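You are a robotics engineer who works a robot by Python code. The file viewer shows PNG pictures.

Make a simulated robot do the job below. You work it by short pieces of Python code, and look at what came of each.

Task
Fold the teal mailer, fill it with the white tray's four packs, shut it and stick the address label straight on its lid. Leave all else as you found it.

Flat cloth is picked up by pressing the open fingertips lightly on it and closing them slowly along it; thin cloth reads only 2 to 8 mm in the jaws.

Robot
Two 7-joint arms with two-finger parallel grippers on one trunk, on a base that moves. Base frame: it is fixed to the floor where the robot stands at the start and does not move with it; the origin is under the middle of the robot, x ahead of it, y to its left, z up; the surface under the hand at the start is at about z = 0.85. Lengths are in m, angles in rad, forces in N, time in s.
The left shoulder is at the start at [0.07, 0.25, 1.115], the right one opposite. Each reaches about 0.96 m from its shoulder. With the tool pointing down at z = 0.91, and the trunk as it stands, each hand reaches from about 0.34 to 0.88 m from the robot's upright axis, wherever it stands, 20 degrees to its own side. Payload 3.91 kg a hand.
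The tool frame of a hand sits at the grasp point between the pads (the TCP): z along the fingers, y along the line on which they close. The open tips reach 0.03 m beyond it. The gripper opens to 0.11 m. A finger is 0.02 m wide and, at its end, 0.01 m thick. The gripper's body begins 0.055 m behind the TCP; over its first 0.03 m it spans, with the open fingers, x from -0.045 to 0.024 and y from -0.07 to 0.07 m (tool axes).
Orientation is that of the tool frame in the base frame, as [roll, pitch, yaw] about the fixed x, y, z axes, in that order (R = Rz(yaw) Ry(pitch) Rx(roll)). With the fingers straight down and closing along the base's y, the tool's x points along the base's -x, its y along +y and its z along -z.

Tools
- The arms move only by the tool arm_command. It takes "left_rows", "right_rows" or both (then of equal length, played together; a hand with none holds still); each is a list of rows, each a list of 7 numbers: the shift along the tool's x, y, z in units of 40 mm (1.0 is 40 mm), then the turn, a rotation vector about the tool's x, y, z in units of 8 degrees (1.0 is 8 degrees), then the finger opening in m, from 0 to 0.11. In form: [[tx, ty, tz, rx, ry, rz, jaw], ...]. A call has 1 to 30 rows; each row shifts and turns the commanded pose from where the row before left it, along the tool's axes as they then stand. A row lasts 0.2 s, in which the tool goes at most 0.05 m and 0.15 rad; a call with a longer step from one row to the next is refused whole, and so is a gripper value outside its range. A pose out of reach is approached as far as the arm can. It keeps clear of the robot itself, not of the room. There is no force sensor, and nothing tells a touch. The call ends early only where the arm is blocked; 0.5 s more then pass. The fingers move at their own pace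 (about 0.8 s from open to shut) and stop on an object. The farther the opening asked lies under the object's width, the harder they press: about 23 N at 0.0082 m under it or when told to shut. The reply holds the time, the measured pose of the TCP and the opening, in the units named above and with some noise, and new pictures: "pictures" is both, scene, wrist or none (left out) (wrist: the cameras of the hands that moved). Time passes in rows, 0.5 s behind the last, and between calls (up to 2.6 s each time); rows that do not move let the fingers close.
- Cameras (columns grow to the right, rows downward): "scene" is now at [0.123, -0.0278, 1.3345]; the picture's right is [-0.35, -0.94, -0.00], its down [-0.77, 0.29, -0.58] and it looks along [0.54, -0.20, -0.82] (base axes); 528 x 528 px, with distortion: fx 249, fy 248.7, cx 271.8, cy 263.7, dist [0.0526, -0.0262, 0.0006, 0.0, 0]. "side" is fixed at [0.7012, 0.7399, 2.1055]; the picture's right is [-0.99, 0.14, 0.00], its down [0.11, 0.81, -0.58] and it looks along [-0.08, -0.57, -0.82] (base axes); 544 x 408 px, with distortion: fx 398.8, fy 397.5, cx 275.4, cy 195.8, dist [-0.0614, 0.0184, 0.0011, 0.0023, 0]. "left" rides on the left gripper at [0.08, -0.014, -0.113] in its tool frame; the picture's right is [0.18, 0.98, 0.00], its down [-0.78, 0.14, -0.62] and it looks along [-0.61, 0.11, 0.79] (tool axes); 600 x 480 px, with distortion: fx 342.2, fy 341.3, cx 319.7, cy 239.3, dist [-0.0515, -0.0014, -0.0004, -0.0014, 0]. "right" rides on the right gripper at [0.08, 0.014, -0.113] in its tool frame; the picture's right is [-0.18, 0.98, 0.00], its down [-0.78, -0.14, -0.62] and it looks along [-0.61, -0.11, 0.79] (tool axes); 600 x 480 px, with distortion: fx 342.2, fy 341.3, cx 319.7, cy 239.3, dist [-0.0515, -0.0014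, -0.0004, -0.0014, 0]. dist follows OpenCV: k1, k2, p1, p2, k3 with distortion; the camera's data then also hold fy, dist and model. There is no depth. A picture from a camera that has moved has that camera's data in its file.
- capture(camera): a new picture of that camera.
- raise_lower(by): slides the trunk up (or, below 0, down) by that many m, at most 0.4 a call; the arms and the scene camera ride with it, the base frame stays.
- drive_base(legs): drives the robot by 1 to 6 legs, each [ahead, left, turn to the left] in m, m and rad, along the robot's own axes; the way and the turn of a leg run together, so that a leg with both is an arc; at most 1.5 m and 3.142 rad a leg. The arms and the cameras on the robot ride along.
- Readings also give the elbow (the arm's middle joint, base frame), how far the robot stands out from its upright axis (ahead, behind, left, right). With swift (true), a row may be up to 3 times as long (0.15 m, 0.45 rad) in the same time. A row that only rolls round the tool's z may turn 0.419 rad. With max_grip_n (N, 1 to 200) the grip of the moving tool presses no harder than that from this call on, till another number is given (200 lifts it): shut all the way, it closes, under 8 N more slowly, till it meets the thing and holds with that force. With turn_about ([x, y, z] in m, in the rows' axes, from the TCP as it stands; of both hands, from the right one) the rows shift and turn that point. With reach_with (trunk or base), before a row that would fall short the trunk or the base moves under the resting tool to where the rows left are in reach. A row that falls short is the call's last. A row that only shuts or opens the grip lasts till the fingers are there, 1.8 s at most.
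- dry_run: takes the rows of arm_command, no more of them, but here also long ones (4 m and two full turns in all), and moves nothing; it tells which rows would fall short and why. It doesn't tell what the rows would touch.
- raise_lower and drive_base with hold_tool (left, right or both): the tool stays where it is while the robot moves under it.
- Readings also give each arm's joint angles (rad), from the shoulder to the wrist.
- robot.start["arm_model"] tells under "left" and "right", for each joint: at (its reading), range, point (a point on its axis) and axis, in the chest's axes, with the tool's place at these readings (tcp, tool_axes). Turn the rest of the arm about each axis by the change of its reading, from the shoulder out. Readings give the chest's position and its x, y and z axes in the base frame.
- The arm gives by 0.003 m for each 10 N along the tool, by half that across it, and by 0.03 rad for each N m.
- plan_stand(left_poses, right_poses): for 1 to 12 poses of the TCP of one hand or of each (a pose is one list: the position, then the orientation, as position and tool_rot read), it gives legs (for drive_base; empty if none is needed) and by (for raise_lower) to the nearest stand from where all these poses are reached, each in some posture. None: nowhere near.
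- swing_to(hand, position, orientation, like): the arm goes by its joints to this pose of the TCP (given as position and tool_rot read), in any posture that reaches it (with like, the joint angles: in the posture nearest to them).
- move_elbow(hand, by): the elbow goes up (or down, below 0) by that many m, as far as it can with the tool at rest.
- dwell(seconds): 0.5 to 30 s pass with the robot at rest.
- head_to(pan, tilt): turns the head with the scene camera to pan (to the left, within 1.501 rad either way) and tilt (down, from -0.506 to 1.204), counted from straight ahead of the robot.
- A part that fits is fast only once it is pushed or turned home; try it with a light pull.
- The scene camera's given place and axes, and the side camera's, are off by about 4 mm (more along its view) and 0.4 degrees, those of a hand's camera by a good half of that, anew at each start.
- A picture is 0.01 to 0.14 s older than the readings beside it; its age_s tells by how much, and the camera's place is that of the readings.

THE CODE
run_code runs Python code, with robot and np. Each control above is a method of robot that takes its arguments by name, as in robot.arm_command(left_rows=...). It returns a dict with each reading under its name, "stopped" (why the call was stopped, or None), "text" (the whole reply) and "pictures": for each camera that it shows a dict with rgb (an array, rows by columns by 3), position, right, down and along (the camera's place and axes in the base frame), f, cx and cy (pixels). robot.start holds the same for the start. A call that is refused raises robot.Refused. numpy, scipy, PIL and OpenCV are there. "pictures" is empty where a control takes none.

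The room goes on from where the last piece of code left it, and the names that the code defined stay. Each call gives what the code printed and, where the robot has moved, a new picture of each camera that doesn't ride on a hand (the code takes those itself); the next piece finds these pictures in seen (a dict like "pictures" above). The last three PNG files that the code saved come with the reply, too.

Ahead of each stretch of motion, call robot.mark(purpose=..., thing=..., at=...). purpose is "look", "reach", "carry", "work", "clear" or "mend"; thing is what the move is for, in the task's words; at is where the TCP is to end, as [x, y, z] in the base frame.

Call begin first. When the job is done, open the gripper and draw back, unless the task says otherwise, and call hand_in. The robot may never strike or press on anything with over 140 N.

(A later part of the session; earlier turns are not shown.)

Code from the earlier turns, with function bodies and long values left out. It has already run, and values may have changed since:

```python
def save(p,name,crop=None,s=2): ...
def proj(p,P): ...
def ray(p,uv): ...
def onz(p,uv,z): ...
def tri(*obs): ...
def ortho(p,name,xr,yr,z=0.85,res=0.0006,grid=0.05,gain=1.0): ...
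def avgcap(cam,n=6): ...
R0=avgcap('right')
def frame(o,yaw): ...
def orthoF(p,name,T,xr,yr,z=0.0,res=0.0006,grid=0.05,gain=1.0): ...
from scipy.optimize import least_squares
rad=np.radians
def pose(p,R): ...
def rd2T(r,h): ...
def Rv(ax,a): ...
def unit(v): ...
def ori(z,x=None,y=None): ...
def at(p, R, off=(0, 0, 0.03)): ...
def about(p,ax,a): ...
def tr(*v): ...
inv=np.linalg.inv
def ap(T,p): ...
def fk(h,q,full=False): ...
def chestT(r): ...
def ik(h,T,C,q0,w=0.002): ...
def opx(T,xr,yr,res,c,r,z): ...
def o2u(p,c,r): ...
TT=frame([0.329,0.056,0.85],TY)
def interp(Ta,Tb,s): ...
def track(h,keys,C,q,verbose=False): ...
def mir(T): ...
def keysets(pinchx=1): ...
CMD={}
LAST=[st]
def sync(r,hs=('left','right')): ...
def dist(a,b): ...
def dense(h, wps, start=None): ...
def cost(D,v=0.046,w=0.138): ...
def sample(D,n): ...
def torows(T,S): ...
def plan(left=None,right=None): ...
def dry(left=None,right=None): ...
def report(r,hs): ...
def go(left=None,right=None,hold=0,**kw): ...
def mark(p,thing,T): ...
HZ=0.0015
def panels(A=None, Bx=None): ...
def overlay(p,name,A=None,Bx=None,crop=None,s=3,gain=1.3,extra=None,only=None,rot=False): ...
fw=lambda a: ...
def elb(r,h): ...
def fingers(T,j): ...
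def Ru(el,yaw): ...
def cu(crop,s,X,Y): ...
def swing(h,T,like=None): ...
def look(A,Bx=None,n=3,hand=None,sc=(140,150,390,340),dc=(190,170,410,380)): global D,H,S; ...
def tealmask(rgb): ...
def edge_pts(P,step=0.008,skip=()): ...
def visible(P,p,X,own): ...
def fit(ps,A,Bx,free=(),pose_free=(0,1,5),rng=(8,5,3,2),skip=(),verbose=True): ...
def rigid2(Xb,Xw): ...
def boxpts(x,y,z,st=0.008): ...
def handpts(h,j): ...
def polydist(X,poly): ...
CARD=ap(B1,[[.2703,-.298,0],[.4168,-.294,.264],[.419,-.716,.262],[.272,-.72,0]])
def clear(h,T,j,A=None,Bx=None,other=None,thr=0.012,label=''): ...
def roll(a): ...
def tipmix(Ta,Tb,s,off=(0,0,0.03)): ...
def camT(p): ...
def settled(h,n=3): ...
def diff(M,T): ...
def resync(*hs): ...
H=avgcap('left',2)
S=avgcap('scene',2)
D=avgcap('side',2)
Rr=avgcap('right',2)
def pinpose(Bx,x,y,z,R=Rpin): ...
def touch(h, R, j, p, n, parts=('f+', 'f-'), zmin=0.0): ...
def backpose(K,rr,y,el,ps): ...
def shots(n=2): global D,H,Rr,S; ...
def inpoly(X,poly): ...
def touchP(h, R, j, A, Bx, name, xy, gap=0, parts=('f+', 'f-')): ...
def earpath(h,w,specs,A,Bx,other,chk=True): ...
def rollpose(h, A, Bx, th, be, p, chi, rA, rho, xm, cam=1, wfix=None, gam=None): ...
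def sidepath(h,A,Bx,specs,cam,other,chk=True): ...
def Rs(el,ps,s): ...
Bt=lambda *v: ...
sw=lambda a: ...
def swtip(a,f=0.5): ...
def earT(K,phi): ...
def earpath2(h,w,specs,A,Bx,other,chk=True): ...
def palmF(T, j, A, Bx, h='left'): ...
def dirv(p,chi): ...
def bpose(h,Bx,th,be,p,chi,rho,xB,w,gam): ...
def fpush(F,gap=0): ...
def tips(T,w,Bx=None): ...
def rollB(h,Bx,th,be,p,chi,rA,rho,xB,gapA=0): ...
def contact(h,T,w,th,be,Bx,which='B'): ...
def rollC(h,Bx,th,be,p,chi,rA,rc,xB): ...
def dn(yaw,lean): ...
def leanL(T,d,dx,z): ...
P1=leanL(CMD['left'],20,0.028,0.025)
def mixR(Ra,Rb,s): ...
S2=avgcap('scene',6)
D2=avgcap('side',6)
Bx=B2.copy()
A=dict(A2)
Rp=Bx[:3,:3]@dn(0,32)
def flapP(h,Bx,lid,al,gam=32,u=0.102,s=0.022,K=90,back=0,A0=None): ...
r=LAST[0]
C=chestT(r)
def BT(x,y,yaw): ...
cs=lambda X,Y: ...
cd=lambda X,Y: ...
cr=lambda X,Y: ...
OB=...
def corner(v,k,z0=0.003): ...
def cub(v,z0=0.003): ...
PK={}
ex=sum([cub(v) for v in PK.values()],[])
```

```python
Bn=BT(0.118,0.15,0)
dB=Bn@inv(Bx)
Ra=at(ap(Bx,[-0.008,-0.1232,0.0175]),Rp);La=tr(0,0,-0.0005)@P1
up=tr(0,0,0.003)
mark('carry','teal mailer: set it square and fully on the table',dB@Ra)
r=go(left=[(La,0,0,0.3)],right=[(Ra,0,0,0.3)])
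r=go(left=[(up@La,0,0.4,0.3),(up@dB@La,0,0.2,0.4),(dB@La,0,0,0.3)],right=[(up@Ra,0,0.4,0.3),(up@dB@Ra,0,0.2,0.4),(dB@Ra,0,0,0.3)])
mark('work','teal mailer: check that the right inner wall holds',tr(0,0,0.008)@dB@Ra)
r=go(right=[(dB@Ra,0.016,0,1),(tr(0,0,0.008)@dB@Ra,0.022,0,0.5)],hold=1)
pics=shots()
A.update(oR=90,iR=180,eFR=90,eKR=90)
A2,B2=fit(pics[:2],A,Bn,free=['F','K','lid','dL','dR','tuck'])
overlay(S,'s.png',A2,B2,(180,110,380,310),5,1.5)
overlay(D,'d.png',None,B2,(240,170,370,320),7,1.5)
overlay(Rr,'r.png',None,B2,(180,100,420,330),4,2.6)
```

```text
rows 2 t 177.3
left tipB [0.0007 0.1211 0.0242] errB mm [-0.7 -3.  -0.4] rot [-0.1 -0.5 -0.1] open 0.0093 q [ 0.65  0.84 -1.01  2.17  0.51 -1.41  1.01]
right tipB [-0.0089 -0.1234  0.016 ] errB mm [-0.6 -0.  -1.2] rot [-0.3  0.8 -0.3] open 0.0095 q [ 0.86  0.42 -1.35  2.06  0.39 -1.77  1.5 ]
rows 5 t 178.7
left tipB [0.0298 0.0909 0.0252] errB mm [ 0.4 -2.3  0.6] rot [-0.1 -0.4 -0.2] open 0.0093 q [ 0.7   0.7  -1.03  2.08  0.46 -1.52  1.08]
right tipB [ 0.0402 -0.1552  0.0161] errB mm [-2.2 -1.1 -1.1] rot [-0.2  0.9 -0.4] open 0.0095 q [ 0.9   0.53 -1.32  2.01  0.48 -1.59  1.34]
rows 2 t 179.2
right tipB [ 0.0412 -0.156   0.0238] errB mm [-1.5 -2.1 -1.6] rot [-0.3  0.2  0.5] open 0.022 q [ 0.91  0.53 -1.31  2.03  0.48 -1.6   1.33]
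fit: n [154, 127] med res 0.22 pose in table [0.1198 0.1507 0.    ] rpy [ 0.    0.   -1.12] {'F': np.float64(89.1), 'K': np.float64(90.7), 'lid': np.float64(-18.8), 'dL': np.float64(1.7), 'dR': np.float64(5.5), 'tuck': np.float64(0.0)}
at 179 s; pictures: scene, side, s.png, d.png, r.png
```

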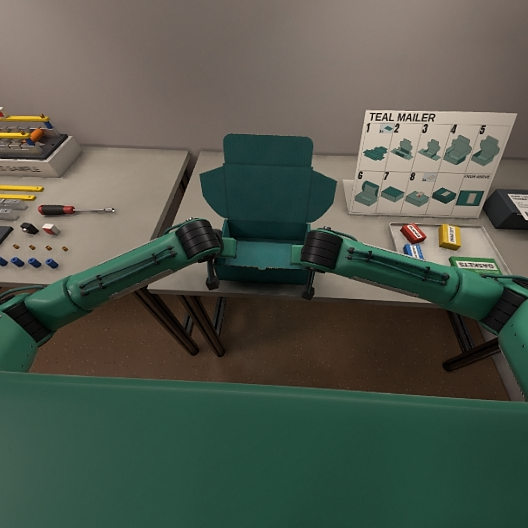

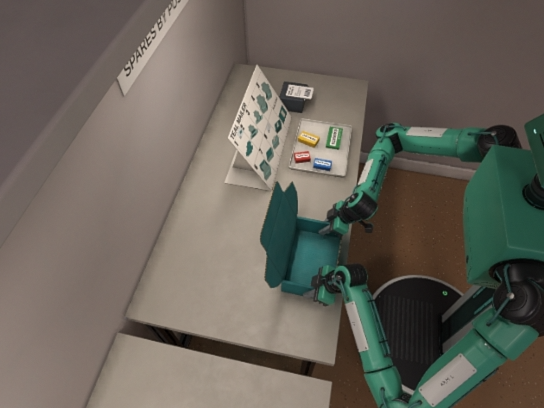

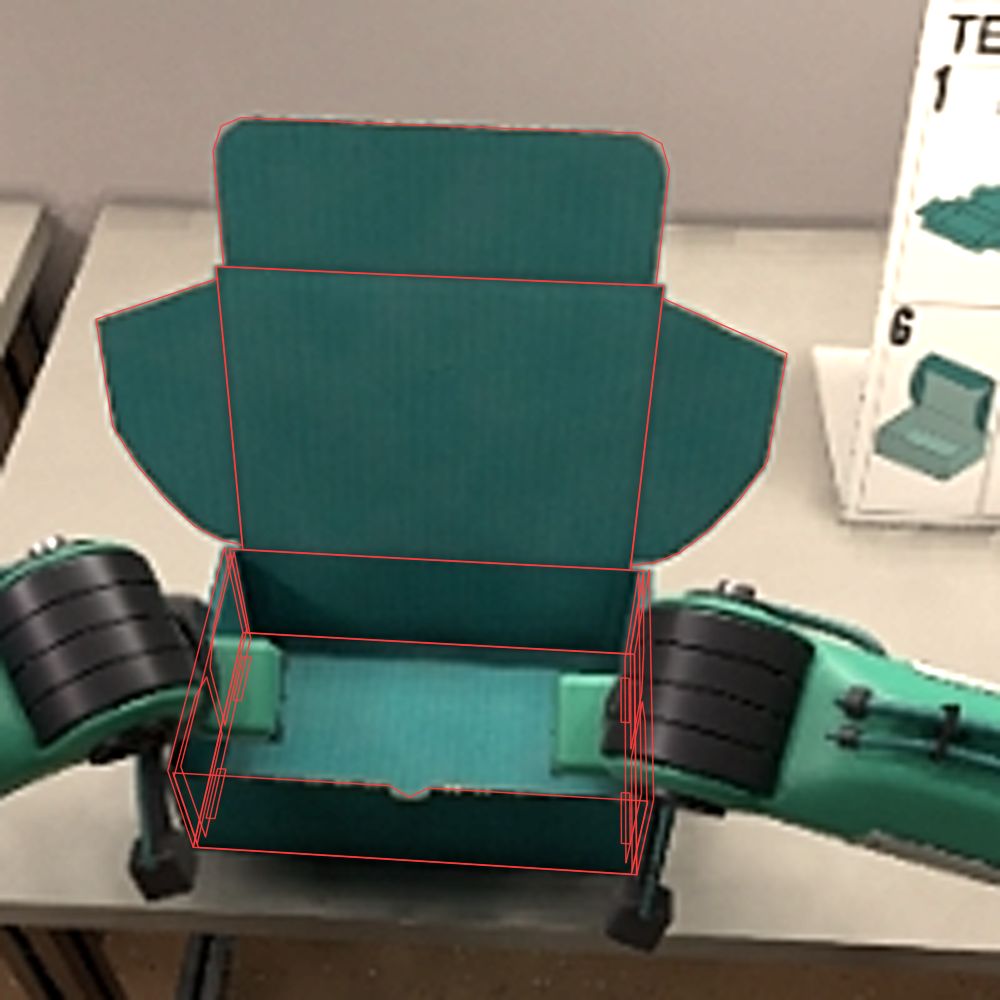

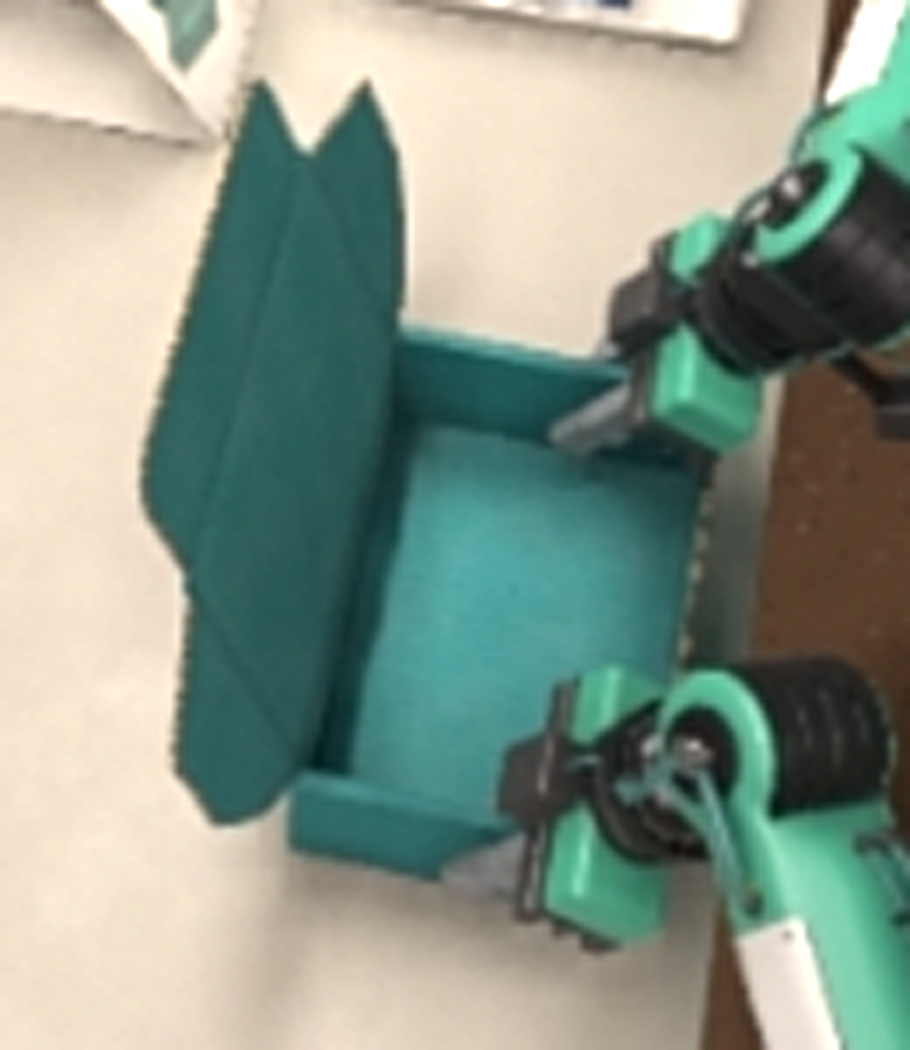

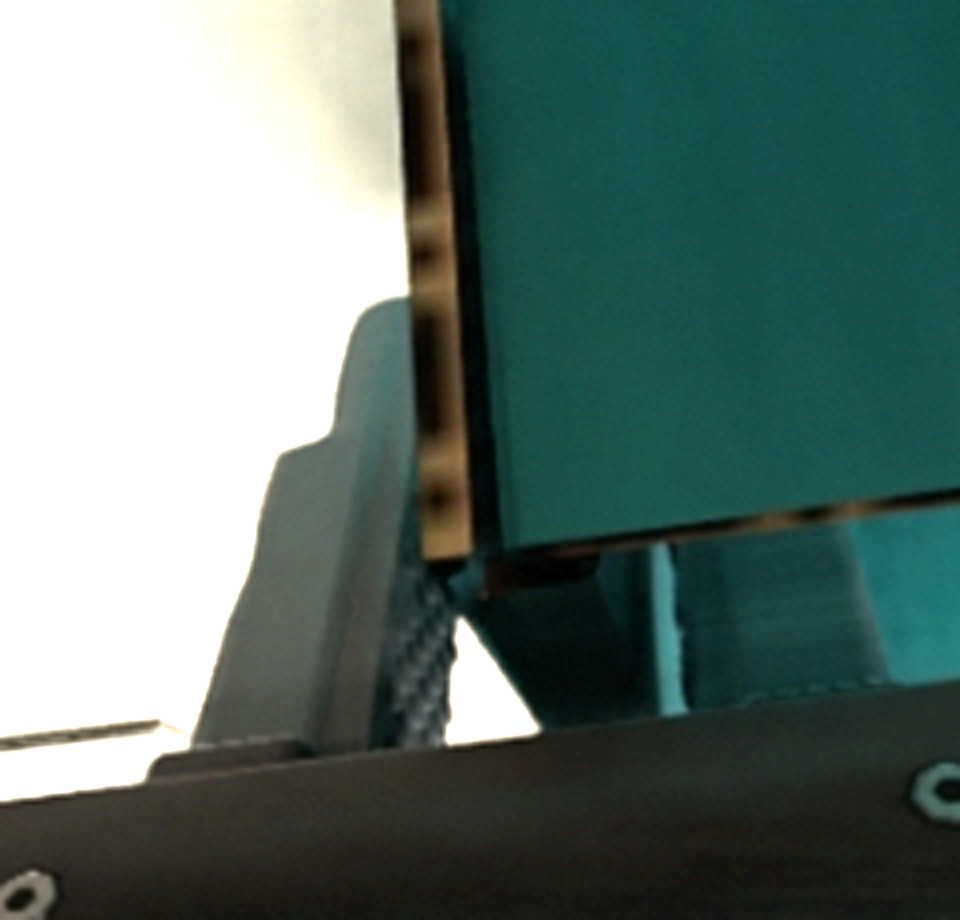

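```python
Bx=B2.copy();B=B2.copy();A=dict(A2)
Rw1=tr(0,0,0.012)@CMD['right']
mark('clear','teal mailer: right wall',Rw1)
r=go(right=[(Rw1,0.045,0,0.6)])
pics=shots()
overlay(D,'d.png',None,B2,(280,200,360,280),10,1.5)
overlay(Rr,'r.png',None,B2,(180,80,440,310),4,2.6)
```

```text
rows 1 t 180.0
right tipB [-0.0091 -0.1255  0.0365] errB mm [-1.7 -1.5 -0.9] rot [-0.2  0.3  0.5] open 0.045 q [ 0.92  0.53 -1.3   2.04  0.49 -1.62  1.32]
at 180 s; pictures: scene, side, d.png, r.png
```

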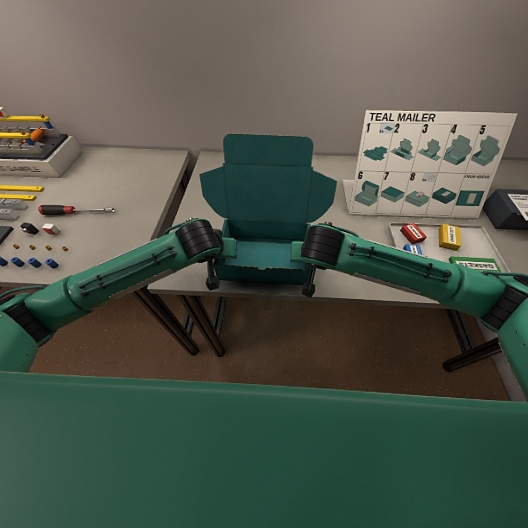

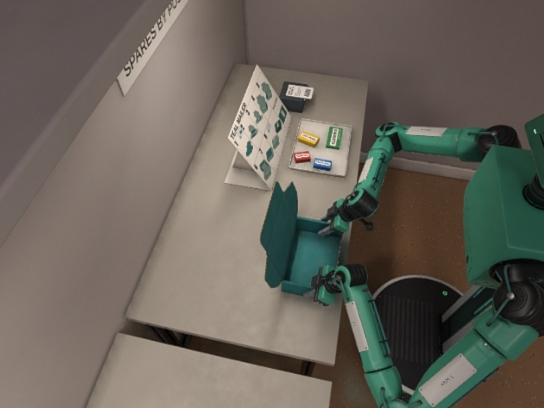

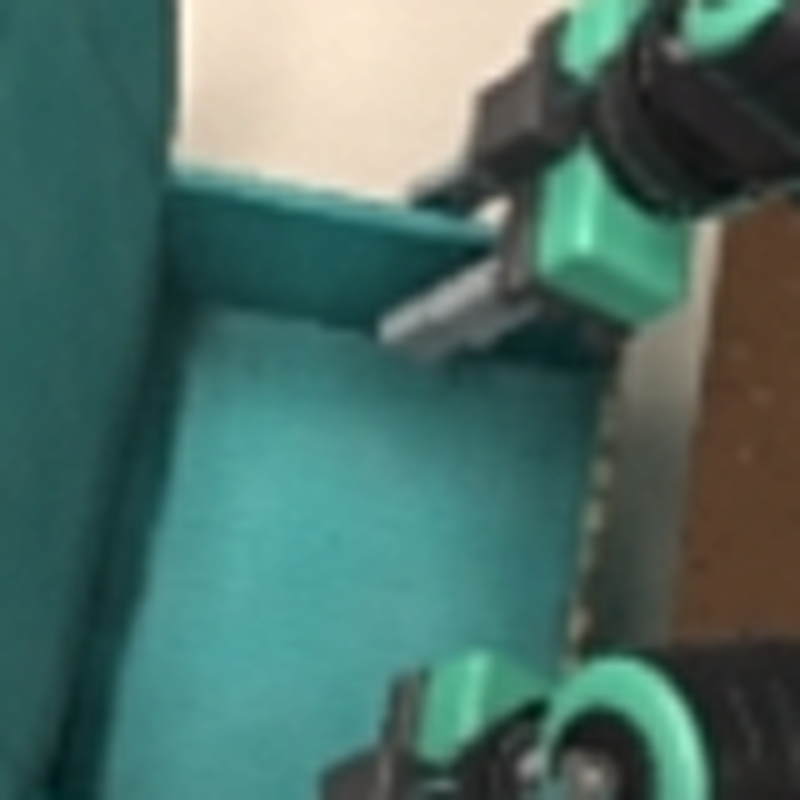

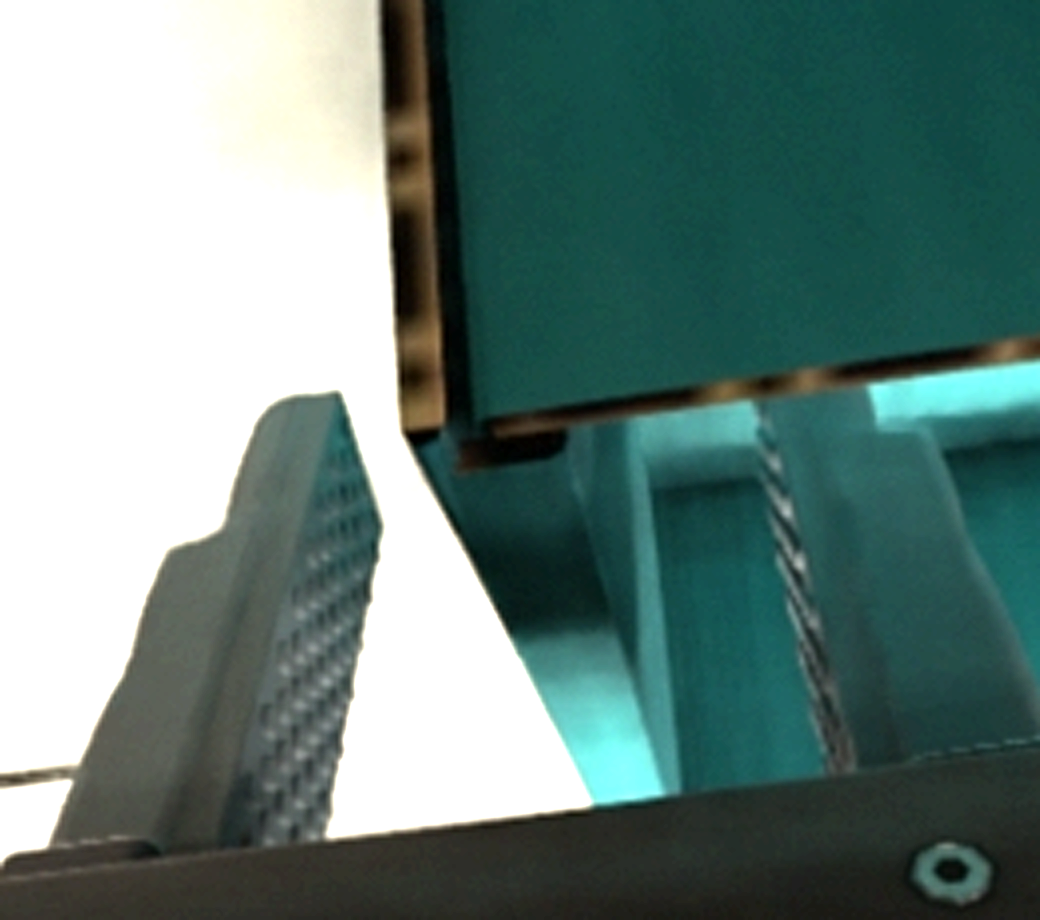

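```python
RT=TT[:3,:3]
def pick(n,lean=14,zt=0.0075,dz=0,dy=0):
    v=PK[n];yaw=v[2]-90 if n=='green' else v[2]
    R=RT@dn(yaw,lean);hz=v[5]
    # finger axis passes through the pack's centre at mid height
    c=ap(TT,[v[0],v[1],0.003+hz/2]);d=R[:,2];t=(c[2]-0.85-zt)/-d[2]
    return tr(0,0,dz)@at(c+d*t+R[:,1]*dy,R)
DEST={'green':(0.006,0.066),'yellow':(0.006,-0.004),'red':(0.041,-0.068),'blue':(-0.0335,-0.068)}
def packT(n):
    v=PK[n];return TT@frame([v[0],v[1],0.003],rad(v[2]-90 if n=='green' else v[2]))
def place(n,G,dz=0): return tr(0,0,dz)@Bx@tr(*DEST[n],0.003)@inv(packT(n))@G
r=LAST[0];C=chestT(r);q=np.array(r['right_joint angles'])
keys=[]
for n in('green','yellow','red','blue'):
    G=pick(n);keys+=[(n+'^',tr(0,0,.1)@G),(n,G),(n+'^',tr(0,0,.1)@G),('box^',place(n,G,.1)),('box',place(n,G)),('box^',place(n,G,.1))]
    clear('right',place(n,G),min(PK[n][3:5])+.008,A,Bx,thr=0.02,label=n+' in box:')
    clear('right',place(n,G,0.1),min(PK[n][3:5])+.008,A,Bx,thr=0.03,label=n+' over box:')
    clear('right',G,0.07,None,Bx,thr=0.03,label=n+' tray:')
_=track('right',keys,C,q,True)
LP=flapP('left',Bx,A['lid'],2,back=0.085)
L1=CMD['left']@tr(0,0,-0.085)
L2=at(ap(Bx,[0.03,0.21,0.225]),mixR(CMD['left'][:3,:3],LP[:3,:3],0.55))
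lw=[(CMD['left'],0.02,0,1),(L1,0.03,0.35,0.9),(L2,0.03,0.45,1),(LP,0.03,0,1)]
for i,(T,j) in enumerate(plan(left=lw)['left']): clear('left',T,j,A,Bx,thr=0.02,label=str(i)+str(np.round(ap(inv(Bx),ap(T,[0,0,.03])),3)))
_=dry(left=lw)
```

```text
green in box: f+/base 2, f+/eFL 6, f+/eKL 6, f+/oL 9, f+/iL 3, f+/table 5, f-/base 2, f-/table 5, body/eFL 12, body/oL 8, body/iL 7
green over box: f+/iL 29
green tray: f+/table 5, f-/table 5
yellow in box: f+/base 2, f+/table 5, f-/base 2, f-/table 5
yellow over box: 
yellow tray: f+/table 5, f-/table 5
red in box: f+/base 2, f+/table 5, f-/base 2, f-/eKR 11, f-/oR 14, f-/iR 8, f-/table 5, body/eKR 19, body/oR 8, body/iR 8
red over box: 
red tray: f+/table 5, f-/table 5
blue in box: f+/base 2, f+/table 5, f-/base 2, f-/eFR 12, f-/oR 15, f-/iR 9, f-/table 5, body/F 12, body/eFR 11, body/oR 8, body/iR 8
blue over box: 
blue tray: f+/table 5, f-/table 5
green^     err 0.0000 q [ 0.96  1.17 -0.93  1.63  1.12 -1.74  1.92] elbowB [-0.29 -0.68  0.3 ]
green      err 0.0000 q [ 0.85  1.13 -1.01  1.55  1.06 -1.54  1.94] elbowB [-0.29 -0.67  0.27]
green^     err 0.0000 q [ 0.99  1.18 -0.97  1.63  1.14 -1.72  1.92] elbowB [-0.29 -0.68  0.3 ]
box^       err 0.0000 q [ 1.38  0.06 -1.51  1.52  1.14 -1.59  1.47] elbowB [-0.04 -0.32  0.31]
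box        err 0.0000 q [ 1.27  0.04 -1.62  1.45  1.04 -1.44  1.48] elbowB [-0.05 -0.32  0.26]
box^       err 0.0000 q [ 1.41  0.06 -1.53  1.52  1.16 -1.57  1.48] elbowB [-0.04 -0.32  0.32]
yellow^    err 0.0000 q [ 1.41  1.1  -1.5   1.43  1.37 -1.29  0.62] elbowB [-0.24 -0.67  0.35]
yellow     err 0.0000 q [ 1.26  1.05 -1.53  1.35  1.32 -1.11  0.63] elbowB [-0.23 -0.66  0.32]
yellow^    err 0.0000 q [ 1.39  1.1  -1.47  1.43  1.36 -1.3   0.62] elbowB [-0.24 -0.67  0.35]
box^       err 0.0000 q [ 1.43  0.23 -1.56  1.68  1.19 -1.54  1.48] elbowB [-0.05 -0.39  0.33]
box        err 0.0000 q [ 1.31  0.21 -1.67  1.6   1.06 -1.4   1.48] elbowB [-0.05 -0.38  0.28]
box^       err 0.0000 q [ 1.44  0.23 -1.58  1.68  1.2  -1.52  1.48] elbowB [-0.04 -0.39  0.33]
red^       err 0.0000 q [ 1.42  1.01 -1.52  1.49  1.46 -1.25  0.15] elbowB [-0.21 -0.65  0.35]
red        err 0.0000 q [ 1.28  0.96 -1.55  1.41  1.41 -1.09  0.13] elbowB [-0.2  -0.64  0.31]
red^       err 0.0000 q [ 1.4   1.01 -1.48  1.49  1.45 -1.27  0.15] elbowB [-0.21 -0.65  0.35]
box^       err 0.0000 q [ 1.42  0.37 -1.54  1.69  1.19 -1.51  1.35] elbowB [-0.06 -0.44  0.33]
box        err 0.0000 q [ 1.3   0.35 -1.63  1.61  1.07 -1.37  1.35] elbowB [-0.07 -0.44  0.28]
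box^       err 0.0000 q [ 1.43  0.37 -1.55  1.69  1.2  -1.5   1.35] elbowB [-0.06 -0.44  0.33]
blue^      err 0.0000 q [ 1.41  1.16 -1.54  1.85  1.31 -1.3   0.76] elbowB [-0.26 -0.68  0.36]
blue       err 0.0000 q [ 1.26  1.11 -1.59  1.78  1.19 -1.13  0.79] elbowB [-0.25 -0.67  0.32]
blue^      err 0.0000 q [ 1.38  1.16 -1.5   1.85  1.3  -1.31  0.76] elbowB [-0.26 -0.68  0.35]
box^       err 0.0000 q [ 1.42  0.4  -1.56  1.91  1.17 -1.56  1.53] elbowB [-0.06 -0.46  0.32]
box        err 0.0000 q [ 1.29  0.39 -1.68  1.84  1.02 -1.42  1.54] elbowB [-0.07 -0.45  0.28]
box^       err 0.0000 q [ 1.43  0.4  -1.58  1.91  1.19 -1.54  1.54] elbowB [-0.06 -0.46  0.33]
0[-0.003  0.123  0.025] f+/base 17, f+/eFL 6, f+/eKL 7, f+/oL 3, f+/iL 10, f+/table 19, f-/base 16, f-/eFL 4, f-/eKL 4, f-/oL 7, f-/iL 1, f-/table 19, body/F 18, body/eFL 12, body/oL 8, body/iL 9
1[-0.019  0.123  0.051] f+/eFL 11, f+/eKL 18, f+/oL 8, f+/iL 15, f-/eFL 9, f-/eKL 16, f-/oL 12, f-/iL 6
2[-0.037  0.125  0.087] f+/eFL 18, f+/oL 14, f+/iL 20, f-/eFL 13, f-/oL 13, f-/iL 7
3[-0.032  0.138  0.117] 
4[-0.02   0.151  0.139] 
5[-0.008  0.165  0.159] 
6[0.004 0.178 0.179] 
7[0.017 0.188 0.196] 
8[0.032 0.195 0.211] 
9[0.048 0.199 0.222] 
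10[0.066 0.198 0.23 ] 
11[0.085 0.194 0.234] 
12[0.105 0.188 0.237] 
13[0.125 0.183 0.24 ] 
14[0.135 0.181 0.242] 
dry n=15: every row is in reach
at 180 s; pictures: scene, side
```

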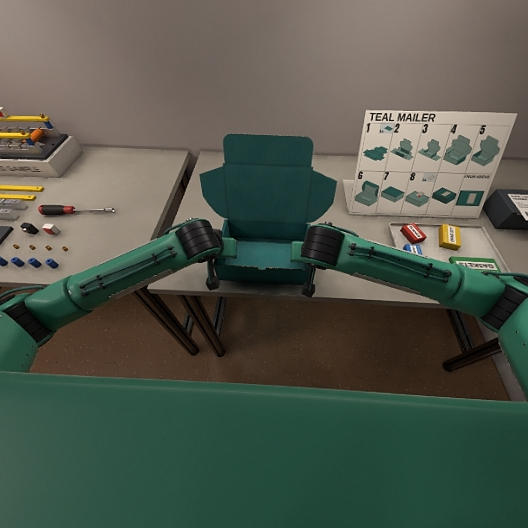

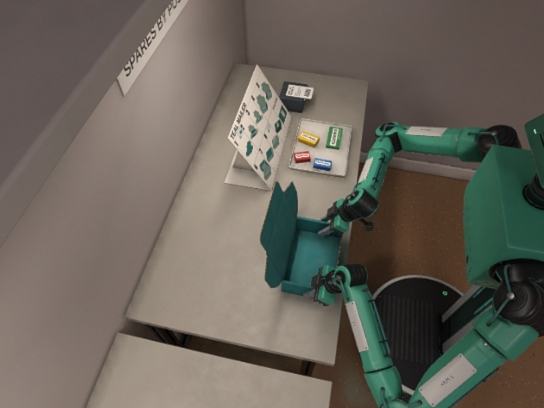

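```python
DEST={'green':(0.006,0.062),'yellow':(0.006,-0.006),'red':(0.041,-0.069),'blue':(-0.0335,-0.069)}
G=pick('green')
Gu=tr(0,0,0.06)@G
R1=CMD['right']@tr(0,0,-0.075)
R2=at(ap(TT,[0.10,-0.30,0.13]),mixR(R1[:3,:3],Gu[:3,:3],0.7))
rw=[(R1,0.045,0.35,0.9),(R2,0.07,0.45,1),(Gu,0.076,0,1)]
mark('reach','green pack',G)
r=go(left=[(CMD['left'],0.022,0,1)])
lw=[(L1,0.03,0.35,0.9),(L2,0.03,0.45,1),(LP,0.03,0,1)]
for i,(T,j) in enumerate(plan(left=lw,right=rw)['right'][:8]): clear('right',T,j,A,Bx,thr=0.012,label=str(i))
r=go(left=lw,right=rw)
pics=shots()
A2,B2=fit(pics[:2],A,Bx,free=['F','K','lid','dL','dR'])
ex=sum([cub(v) for v in PK.values()],[])
overlay(Rr,'r.png',None,Bx,None,1.5,1.2,extra=ex)
overlay(H,'h.png',A2,B2,None,1.5,1.6)
overlay(S,'s.png',None,B2,(180,110,380,310),5,1.7)
```

```text
rows 1 t 181.2
left tipB [-0.0022  0.1217  0.0244] errB mm [ 0.9 -1.7 -0. ] rot [-0.2  0.2  0.1] open 0.0218 q [ 0.7   0.7  -1.02  2.08  0.47 -1.52  1.08]
0 
1 f+/iR 11
2 
3 
4 
5 
6 
7 
rows 14 t 185.2
left tipB [0.1334 0.1802 0.2419] errB mm [-1.3 -0.9 -0.2] rot [ 0.2 -0.   0.1] open 0.0291 q [ 1.35  0.52 -0.91  0.98  1.75 -1.92 -0.92]
right tipB [ 0.0163 -0.5966  0.0677] errB mm [ 6.9 -0.3  0.2] rot [-0.2  0.4  0.4] open 0.0763 q [ 0.77  1.1  -0.73  1.6   1.   -1.75  1.87]
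fit: n [177, 169] med res 0.25 pose in table [0.1173 0.151  0.    ] rpy [ 0.    0.   -1.26] {'F': np.float64(89.8), 'K': np.float64(89.1), 'lid': np.float64(-17.0), 'dL': np.float64(2.6), 'dR': np.float64(4.7)}
at 185 s; pictures: scene, side, r.png, h.png, s.png
```

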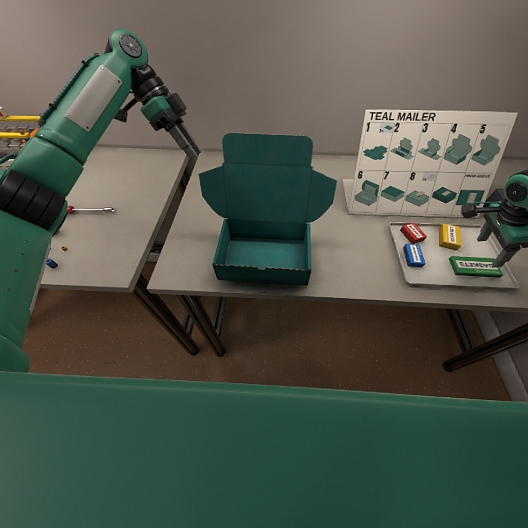

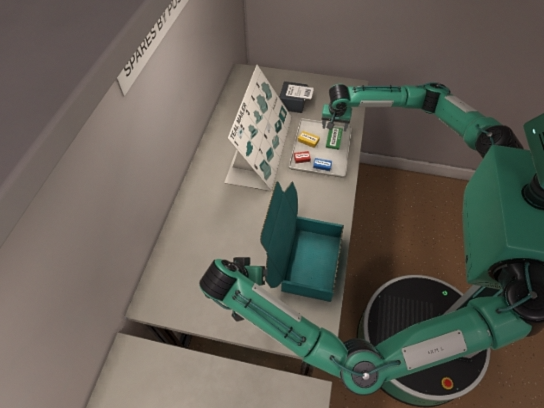

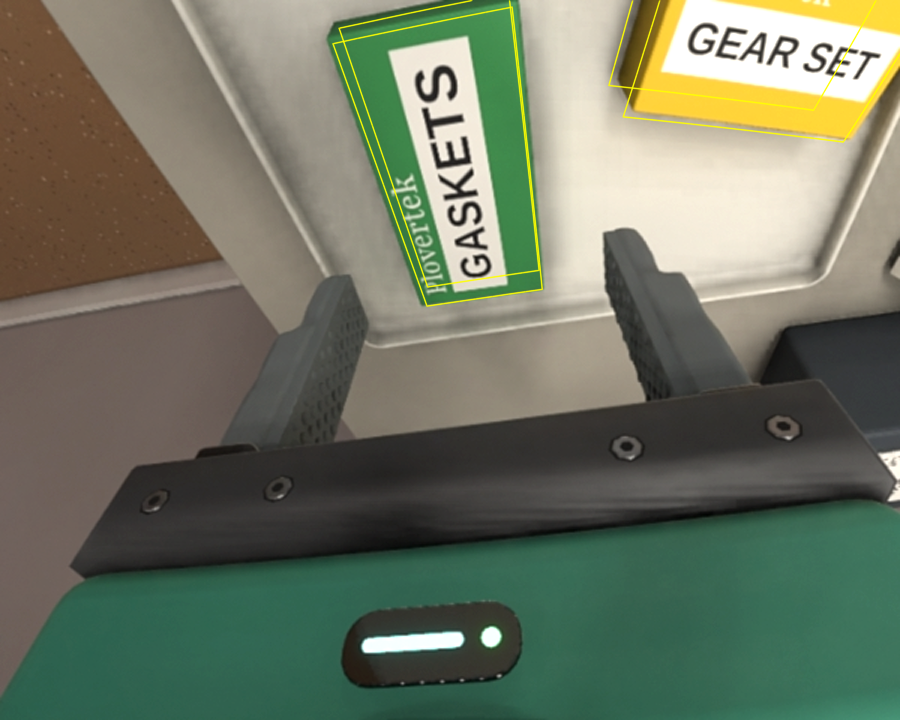

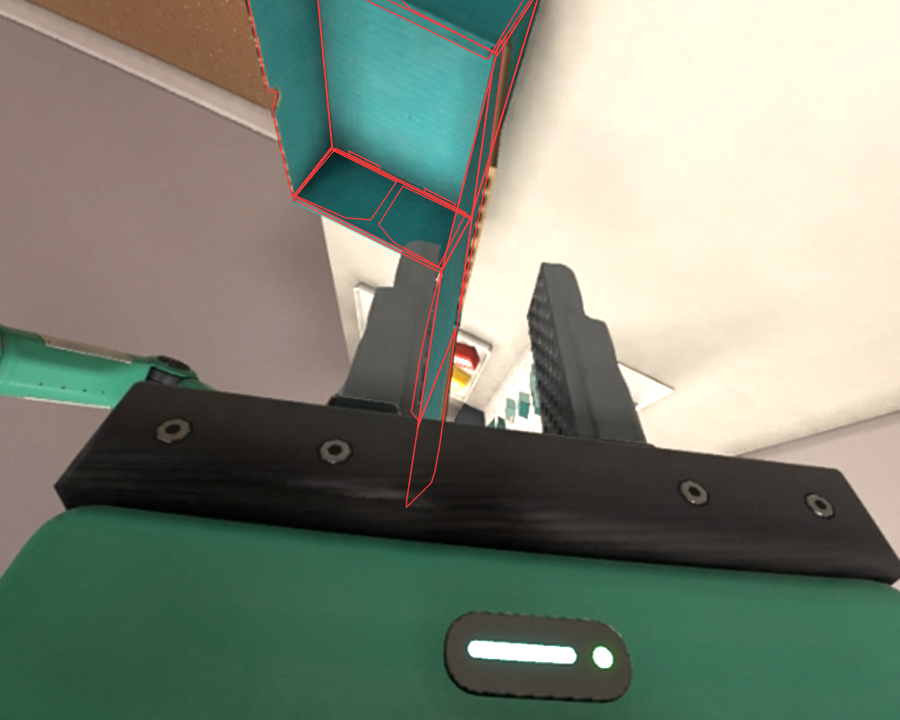

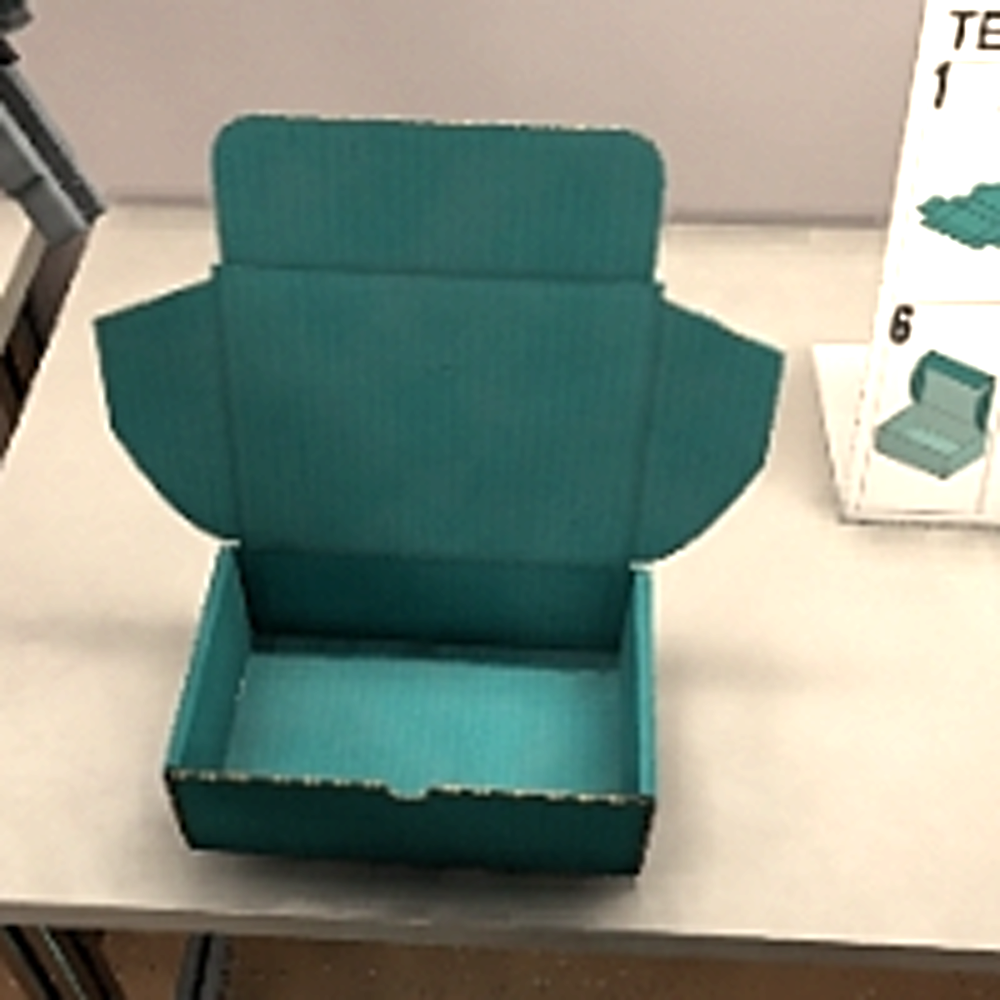

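```python
Bx=B2.copy();B=B2.copy();A=dict(A2)
print(diff(settled('right',2)[0],CMD['right']) if 'diff' in globals() else '')
M=settled('right',2)[0];print(np.round((M[:3,3]-CMD['right'][:3,3])*1000,1))
```

```text
(array([6.8, 0.1, 0.7]), array([-0.  ,  0.29,  0.54]))
[ 6.3 -2.4  0.7]
at 185 s; pictures: none, as the robot has not moved
```

```python
resync('right')
G=tr(*(-RT[:,0]*0.001))@pick('green',zt=0.008)
mark('reach','green pack',G)
r=go(right=[(tr(0,0,0.03)@G,0.074,0.4,0.6),(G,0.072,0,0.4)])
Rr=avgcap('right',2)
overlay(Rr,'r.png',None,Bx,None,1.5,1.2,extra=ex)
print(tips(settled('right',1)[0],0.072,TT))
```

```text
rows 4 t 186.6
right tipB [ 0.0103 -0.5949  0.0065] errB mm [-2.3  1.4 -1.5] rot [ 0.  -0.  -0.1] open 0.0726 q [ 0.68  1.1  -0.77  1.59  0.97 -1.63  1.91]
[[ 0.155  -0.4431  0.0084]
 [ 0.073  -0.4431  0.0084]]
at 187 s; pictures: scene, side, r.png
```

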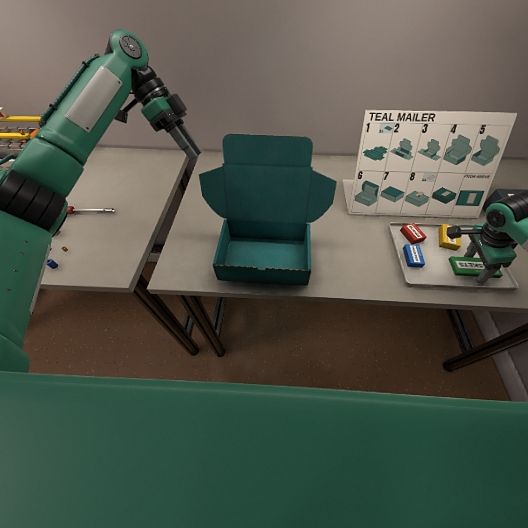

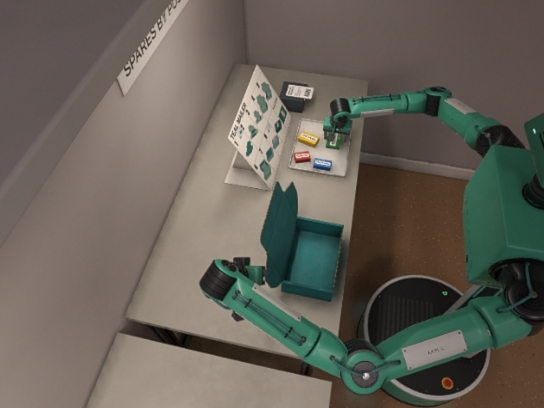

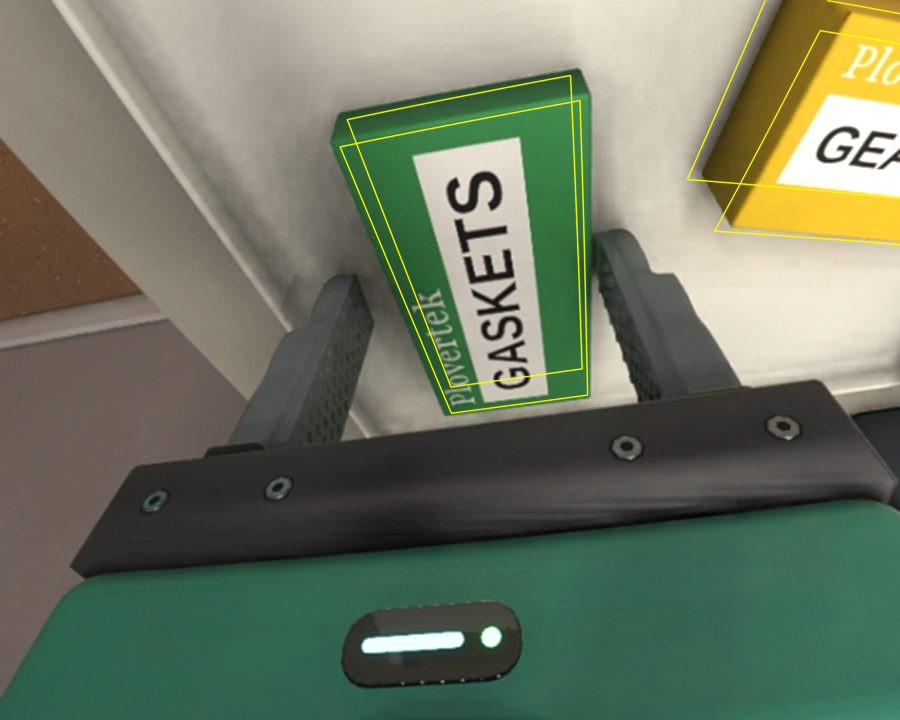

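```python
G=tr(*(RT[:,0]*0.003))@G
r=go(right=[(G,0.045,0,1)],hold=2)
Gm=settled('right',2)[0];wd=r['right_opening']
def carry(n,Gm,dzb=0.085):
    P=place(n,Gm);Pu=tr(0,0,dzb)@P
    V1=tr(0,0,0.085)@Gm
    V2=at(ap(Bx,[0.0,-0.22,0.135]),mixR(Gm[:3,:3],P[:3,:3],0.65))
    V3=tr(0,0,0.125)@P
    return P,Pu,[(V1,None,0.45,0.8),(V2,None,0.4,1),(V3,None,0.3,1),(Pu,None,0,0.7)]
P,Pu,cw=carry('green',Gm)
mark('carry','green pack into the mailer',P)
r=go(right=cw)
Rr=avgcap('right',2)
M=settled('right',1)[0]
def packpoly(n,T,Gm): 
    W=T@inv(Gm);return [ap(W,x) for x in cub(PK[n])]
overlay(Rr,'r.png',A,Bx,None,1.5,1.5,extra=packpoly('green',M,Gm),only=['base','F','K','iL','iR'])
print(np.round(ap(inv(Bx),packpoly('green',M,Gm)[0]),3))
```

```text
rows 3 t 187.3
right tipB [ 0.0135 -0.5953  0.0087] errB mm [-2.1  0.9  0.7] rot [ 0.  -0.  -0.1] open 0.0563 q [ 0.69  1.09 -0.77  1.57  0.97 -1.63  1.9 ]
rows 19 t 192.2
right tipB [0.0023 0.0608 0.0924] errB mm [-2.9 -0.3 -1.2] rot [-0.3 -0.3 -0.1] open 0.0563 q [ 1.31  0.06 -1.46  1.56  1.06 -1.64  1.48]
[[-0.055  0.091  0.086]
 [ 0.062  0.091  0.087]
 [ 0.062  0.036  0.087]
 [-0.055  0.036  0.087]]
at 192 s; pictures: scene, side, r.png
```

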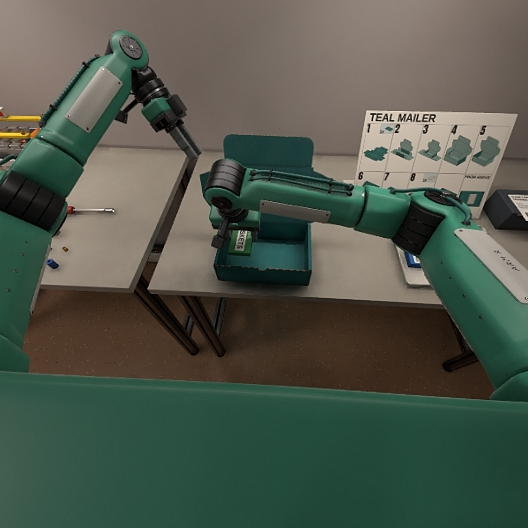

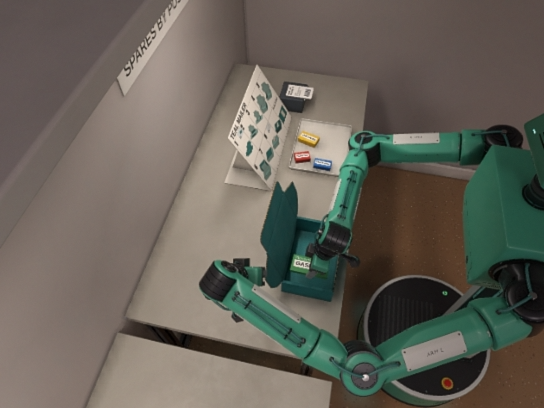

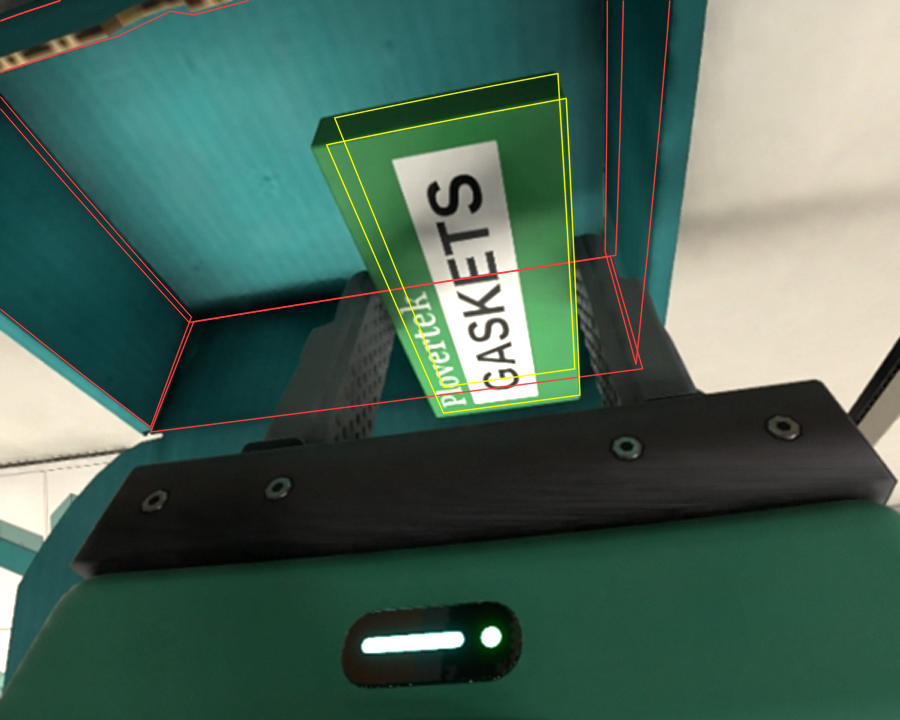

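```python
def putdown(P,wd,nxt,jaw,shift=(0,0,0)):
    P=tr(*(Bx[:3,:3]@np.array(shift)))@tr(0,0,-0.001)@P
    r=go(right=[(tr(0,0,0.02)@P,None,0.3,0.7),(P,None,0,0.3)])
    r=go(right=[(P,wd+0.008,0,1)])
    V1=tr(0,0,0.11)@P
    if nxt is None: return V1
    G=pick(nxt);Gu=tr(0,0,0.06)@G
    V2=at(ap(Bx,[0.005,-0.24,0.135]),mixR(P[:3,:3],G[:3,:3],0.4))
    mark('reach',nxt+' pack',G)
    r=go(right=[(V1,None,0.25,0.9),(V2,jaw,0.45,1),(tr(0,0,0.04)@Gu,jaw,0.4,1),(Gu,jaw,0,0.8)])
    return G
G=putdown(P,wd,'yellow',0.068,(0.002,0,0))
pics=shots();Rr=avgcap('right',3)
overlay(Rr,'r.png',None,Bx,None,1.5,1.2,extra=ex)
overlay(S,'s.png',A,Bx,(180,110,380,310),5,1.7,only=['F','K'])
print(np.round(RT.T@(settled('right',2)[0][:3,3]-CMD['right'][:3,3])*1000,1))
```

```text
rows 5 t 193.6
right tipB [0.0017 0.0591 0.0079] errB mm [-5.3 -2.1  0.3] rot [ 0. -0. -0.] open 0.0563 q [ 1.2   0.07 -1.54  1.5   0.96 -1.52  1.46]
rows 1 t 194.2
right tipB [0.0017 0.0587 0.0058] errB mm [-5.3 -2.5 -1.8] rot [0.  0.1 0.1] open 0.064 q [ 1.2   0.07 -1.54  1.5   0.96 -1.52  1.46]
rows 19 t 199.2
right tipB [ 0.1122 -0.5584  0.0648] errB mm [-6.3 -0.4 -2.7] rot [-0.1  0.1 -0.1] open 0.0674 q [ 1.21  1.1  -1.32  1.45  1.27 -1.28  0.63]
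[-7.2  1.6 -1.6]
at 199 s; pictures: scene, side, r.png, s.png
```

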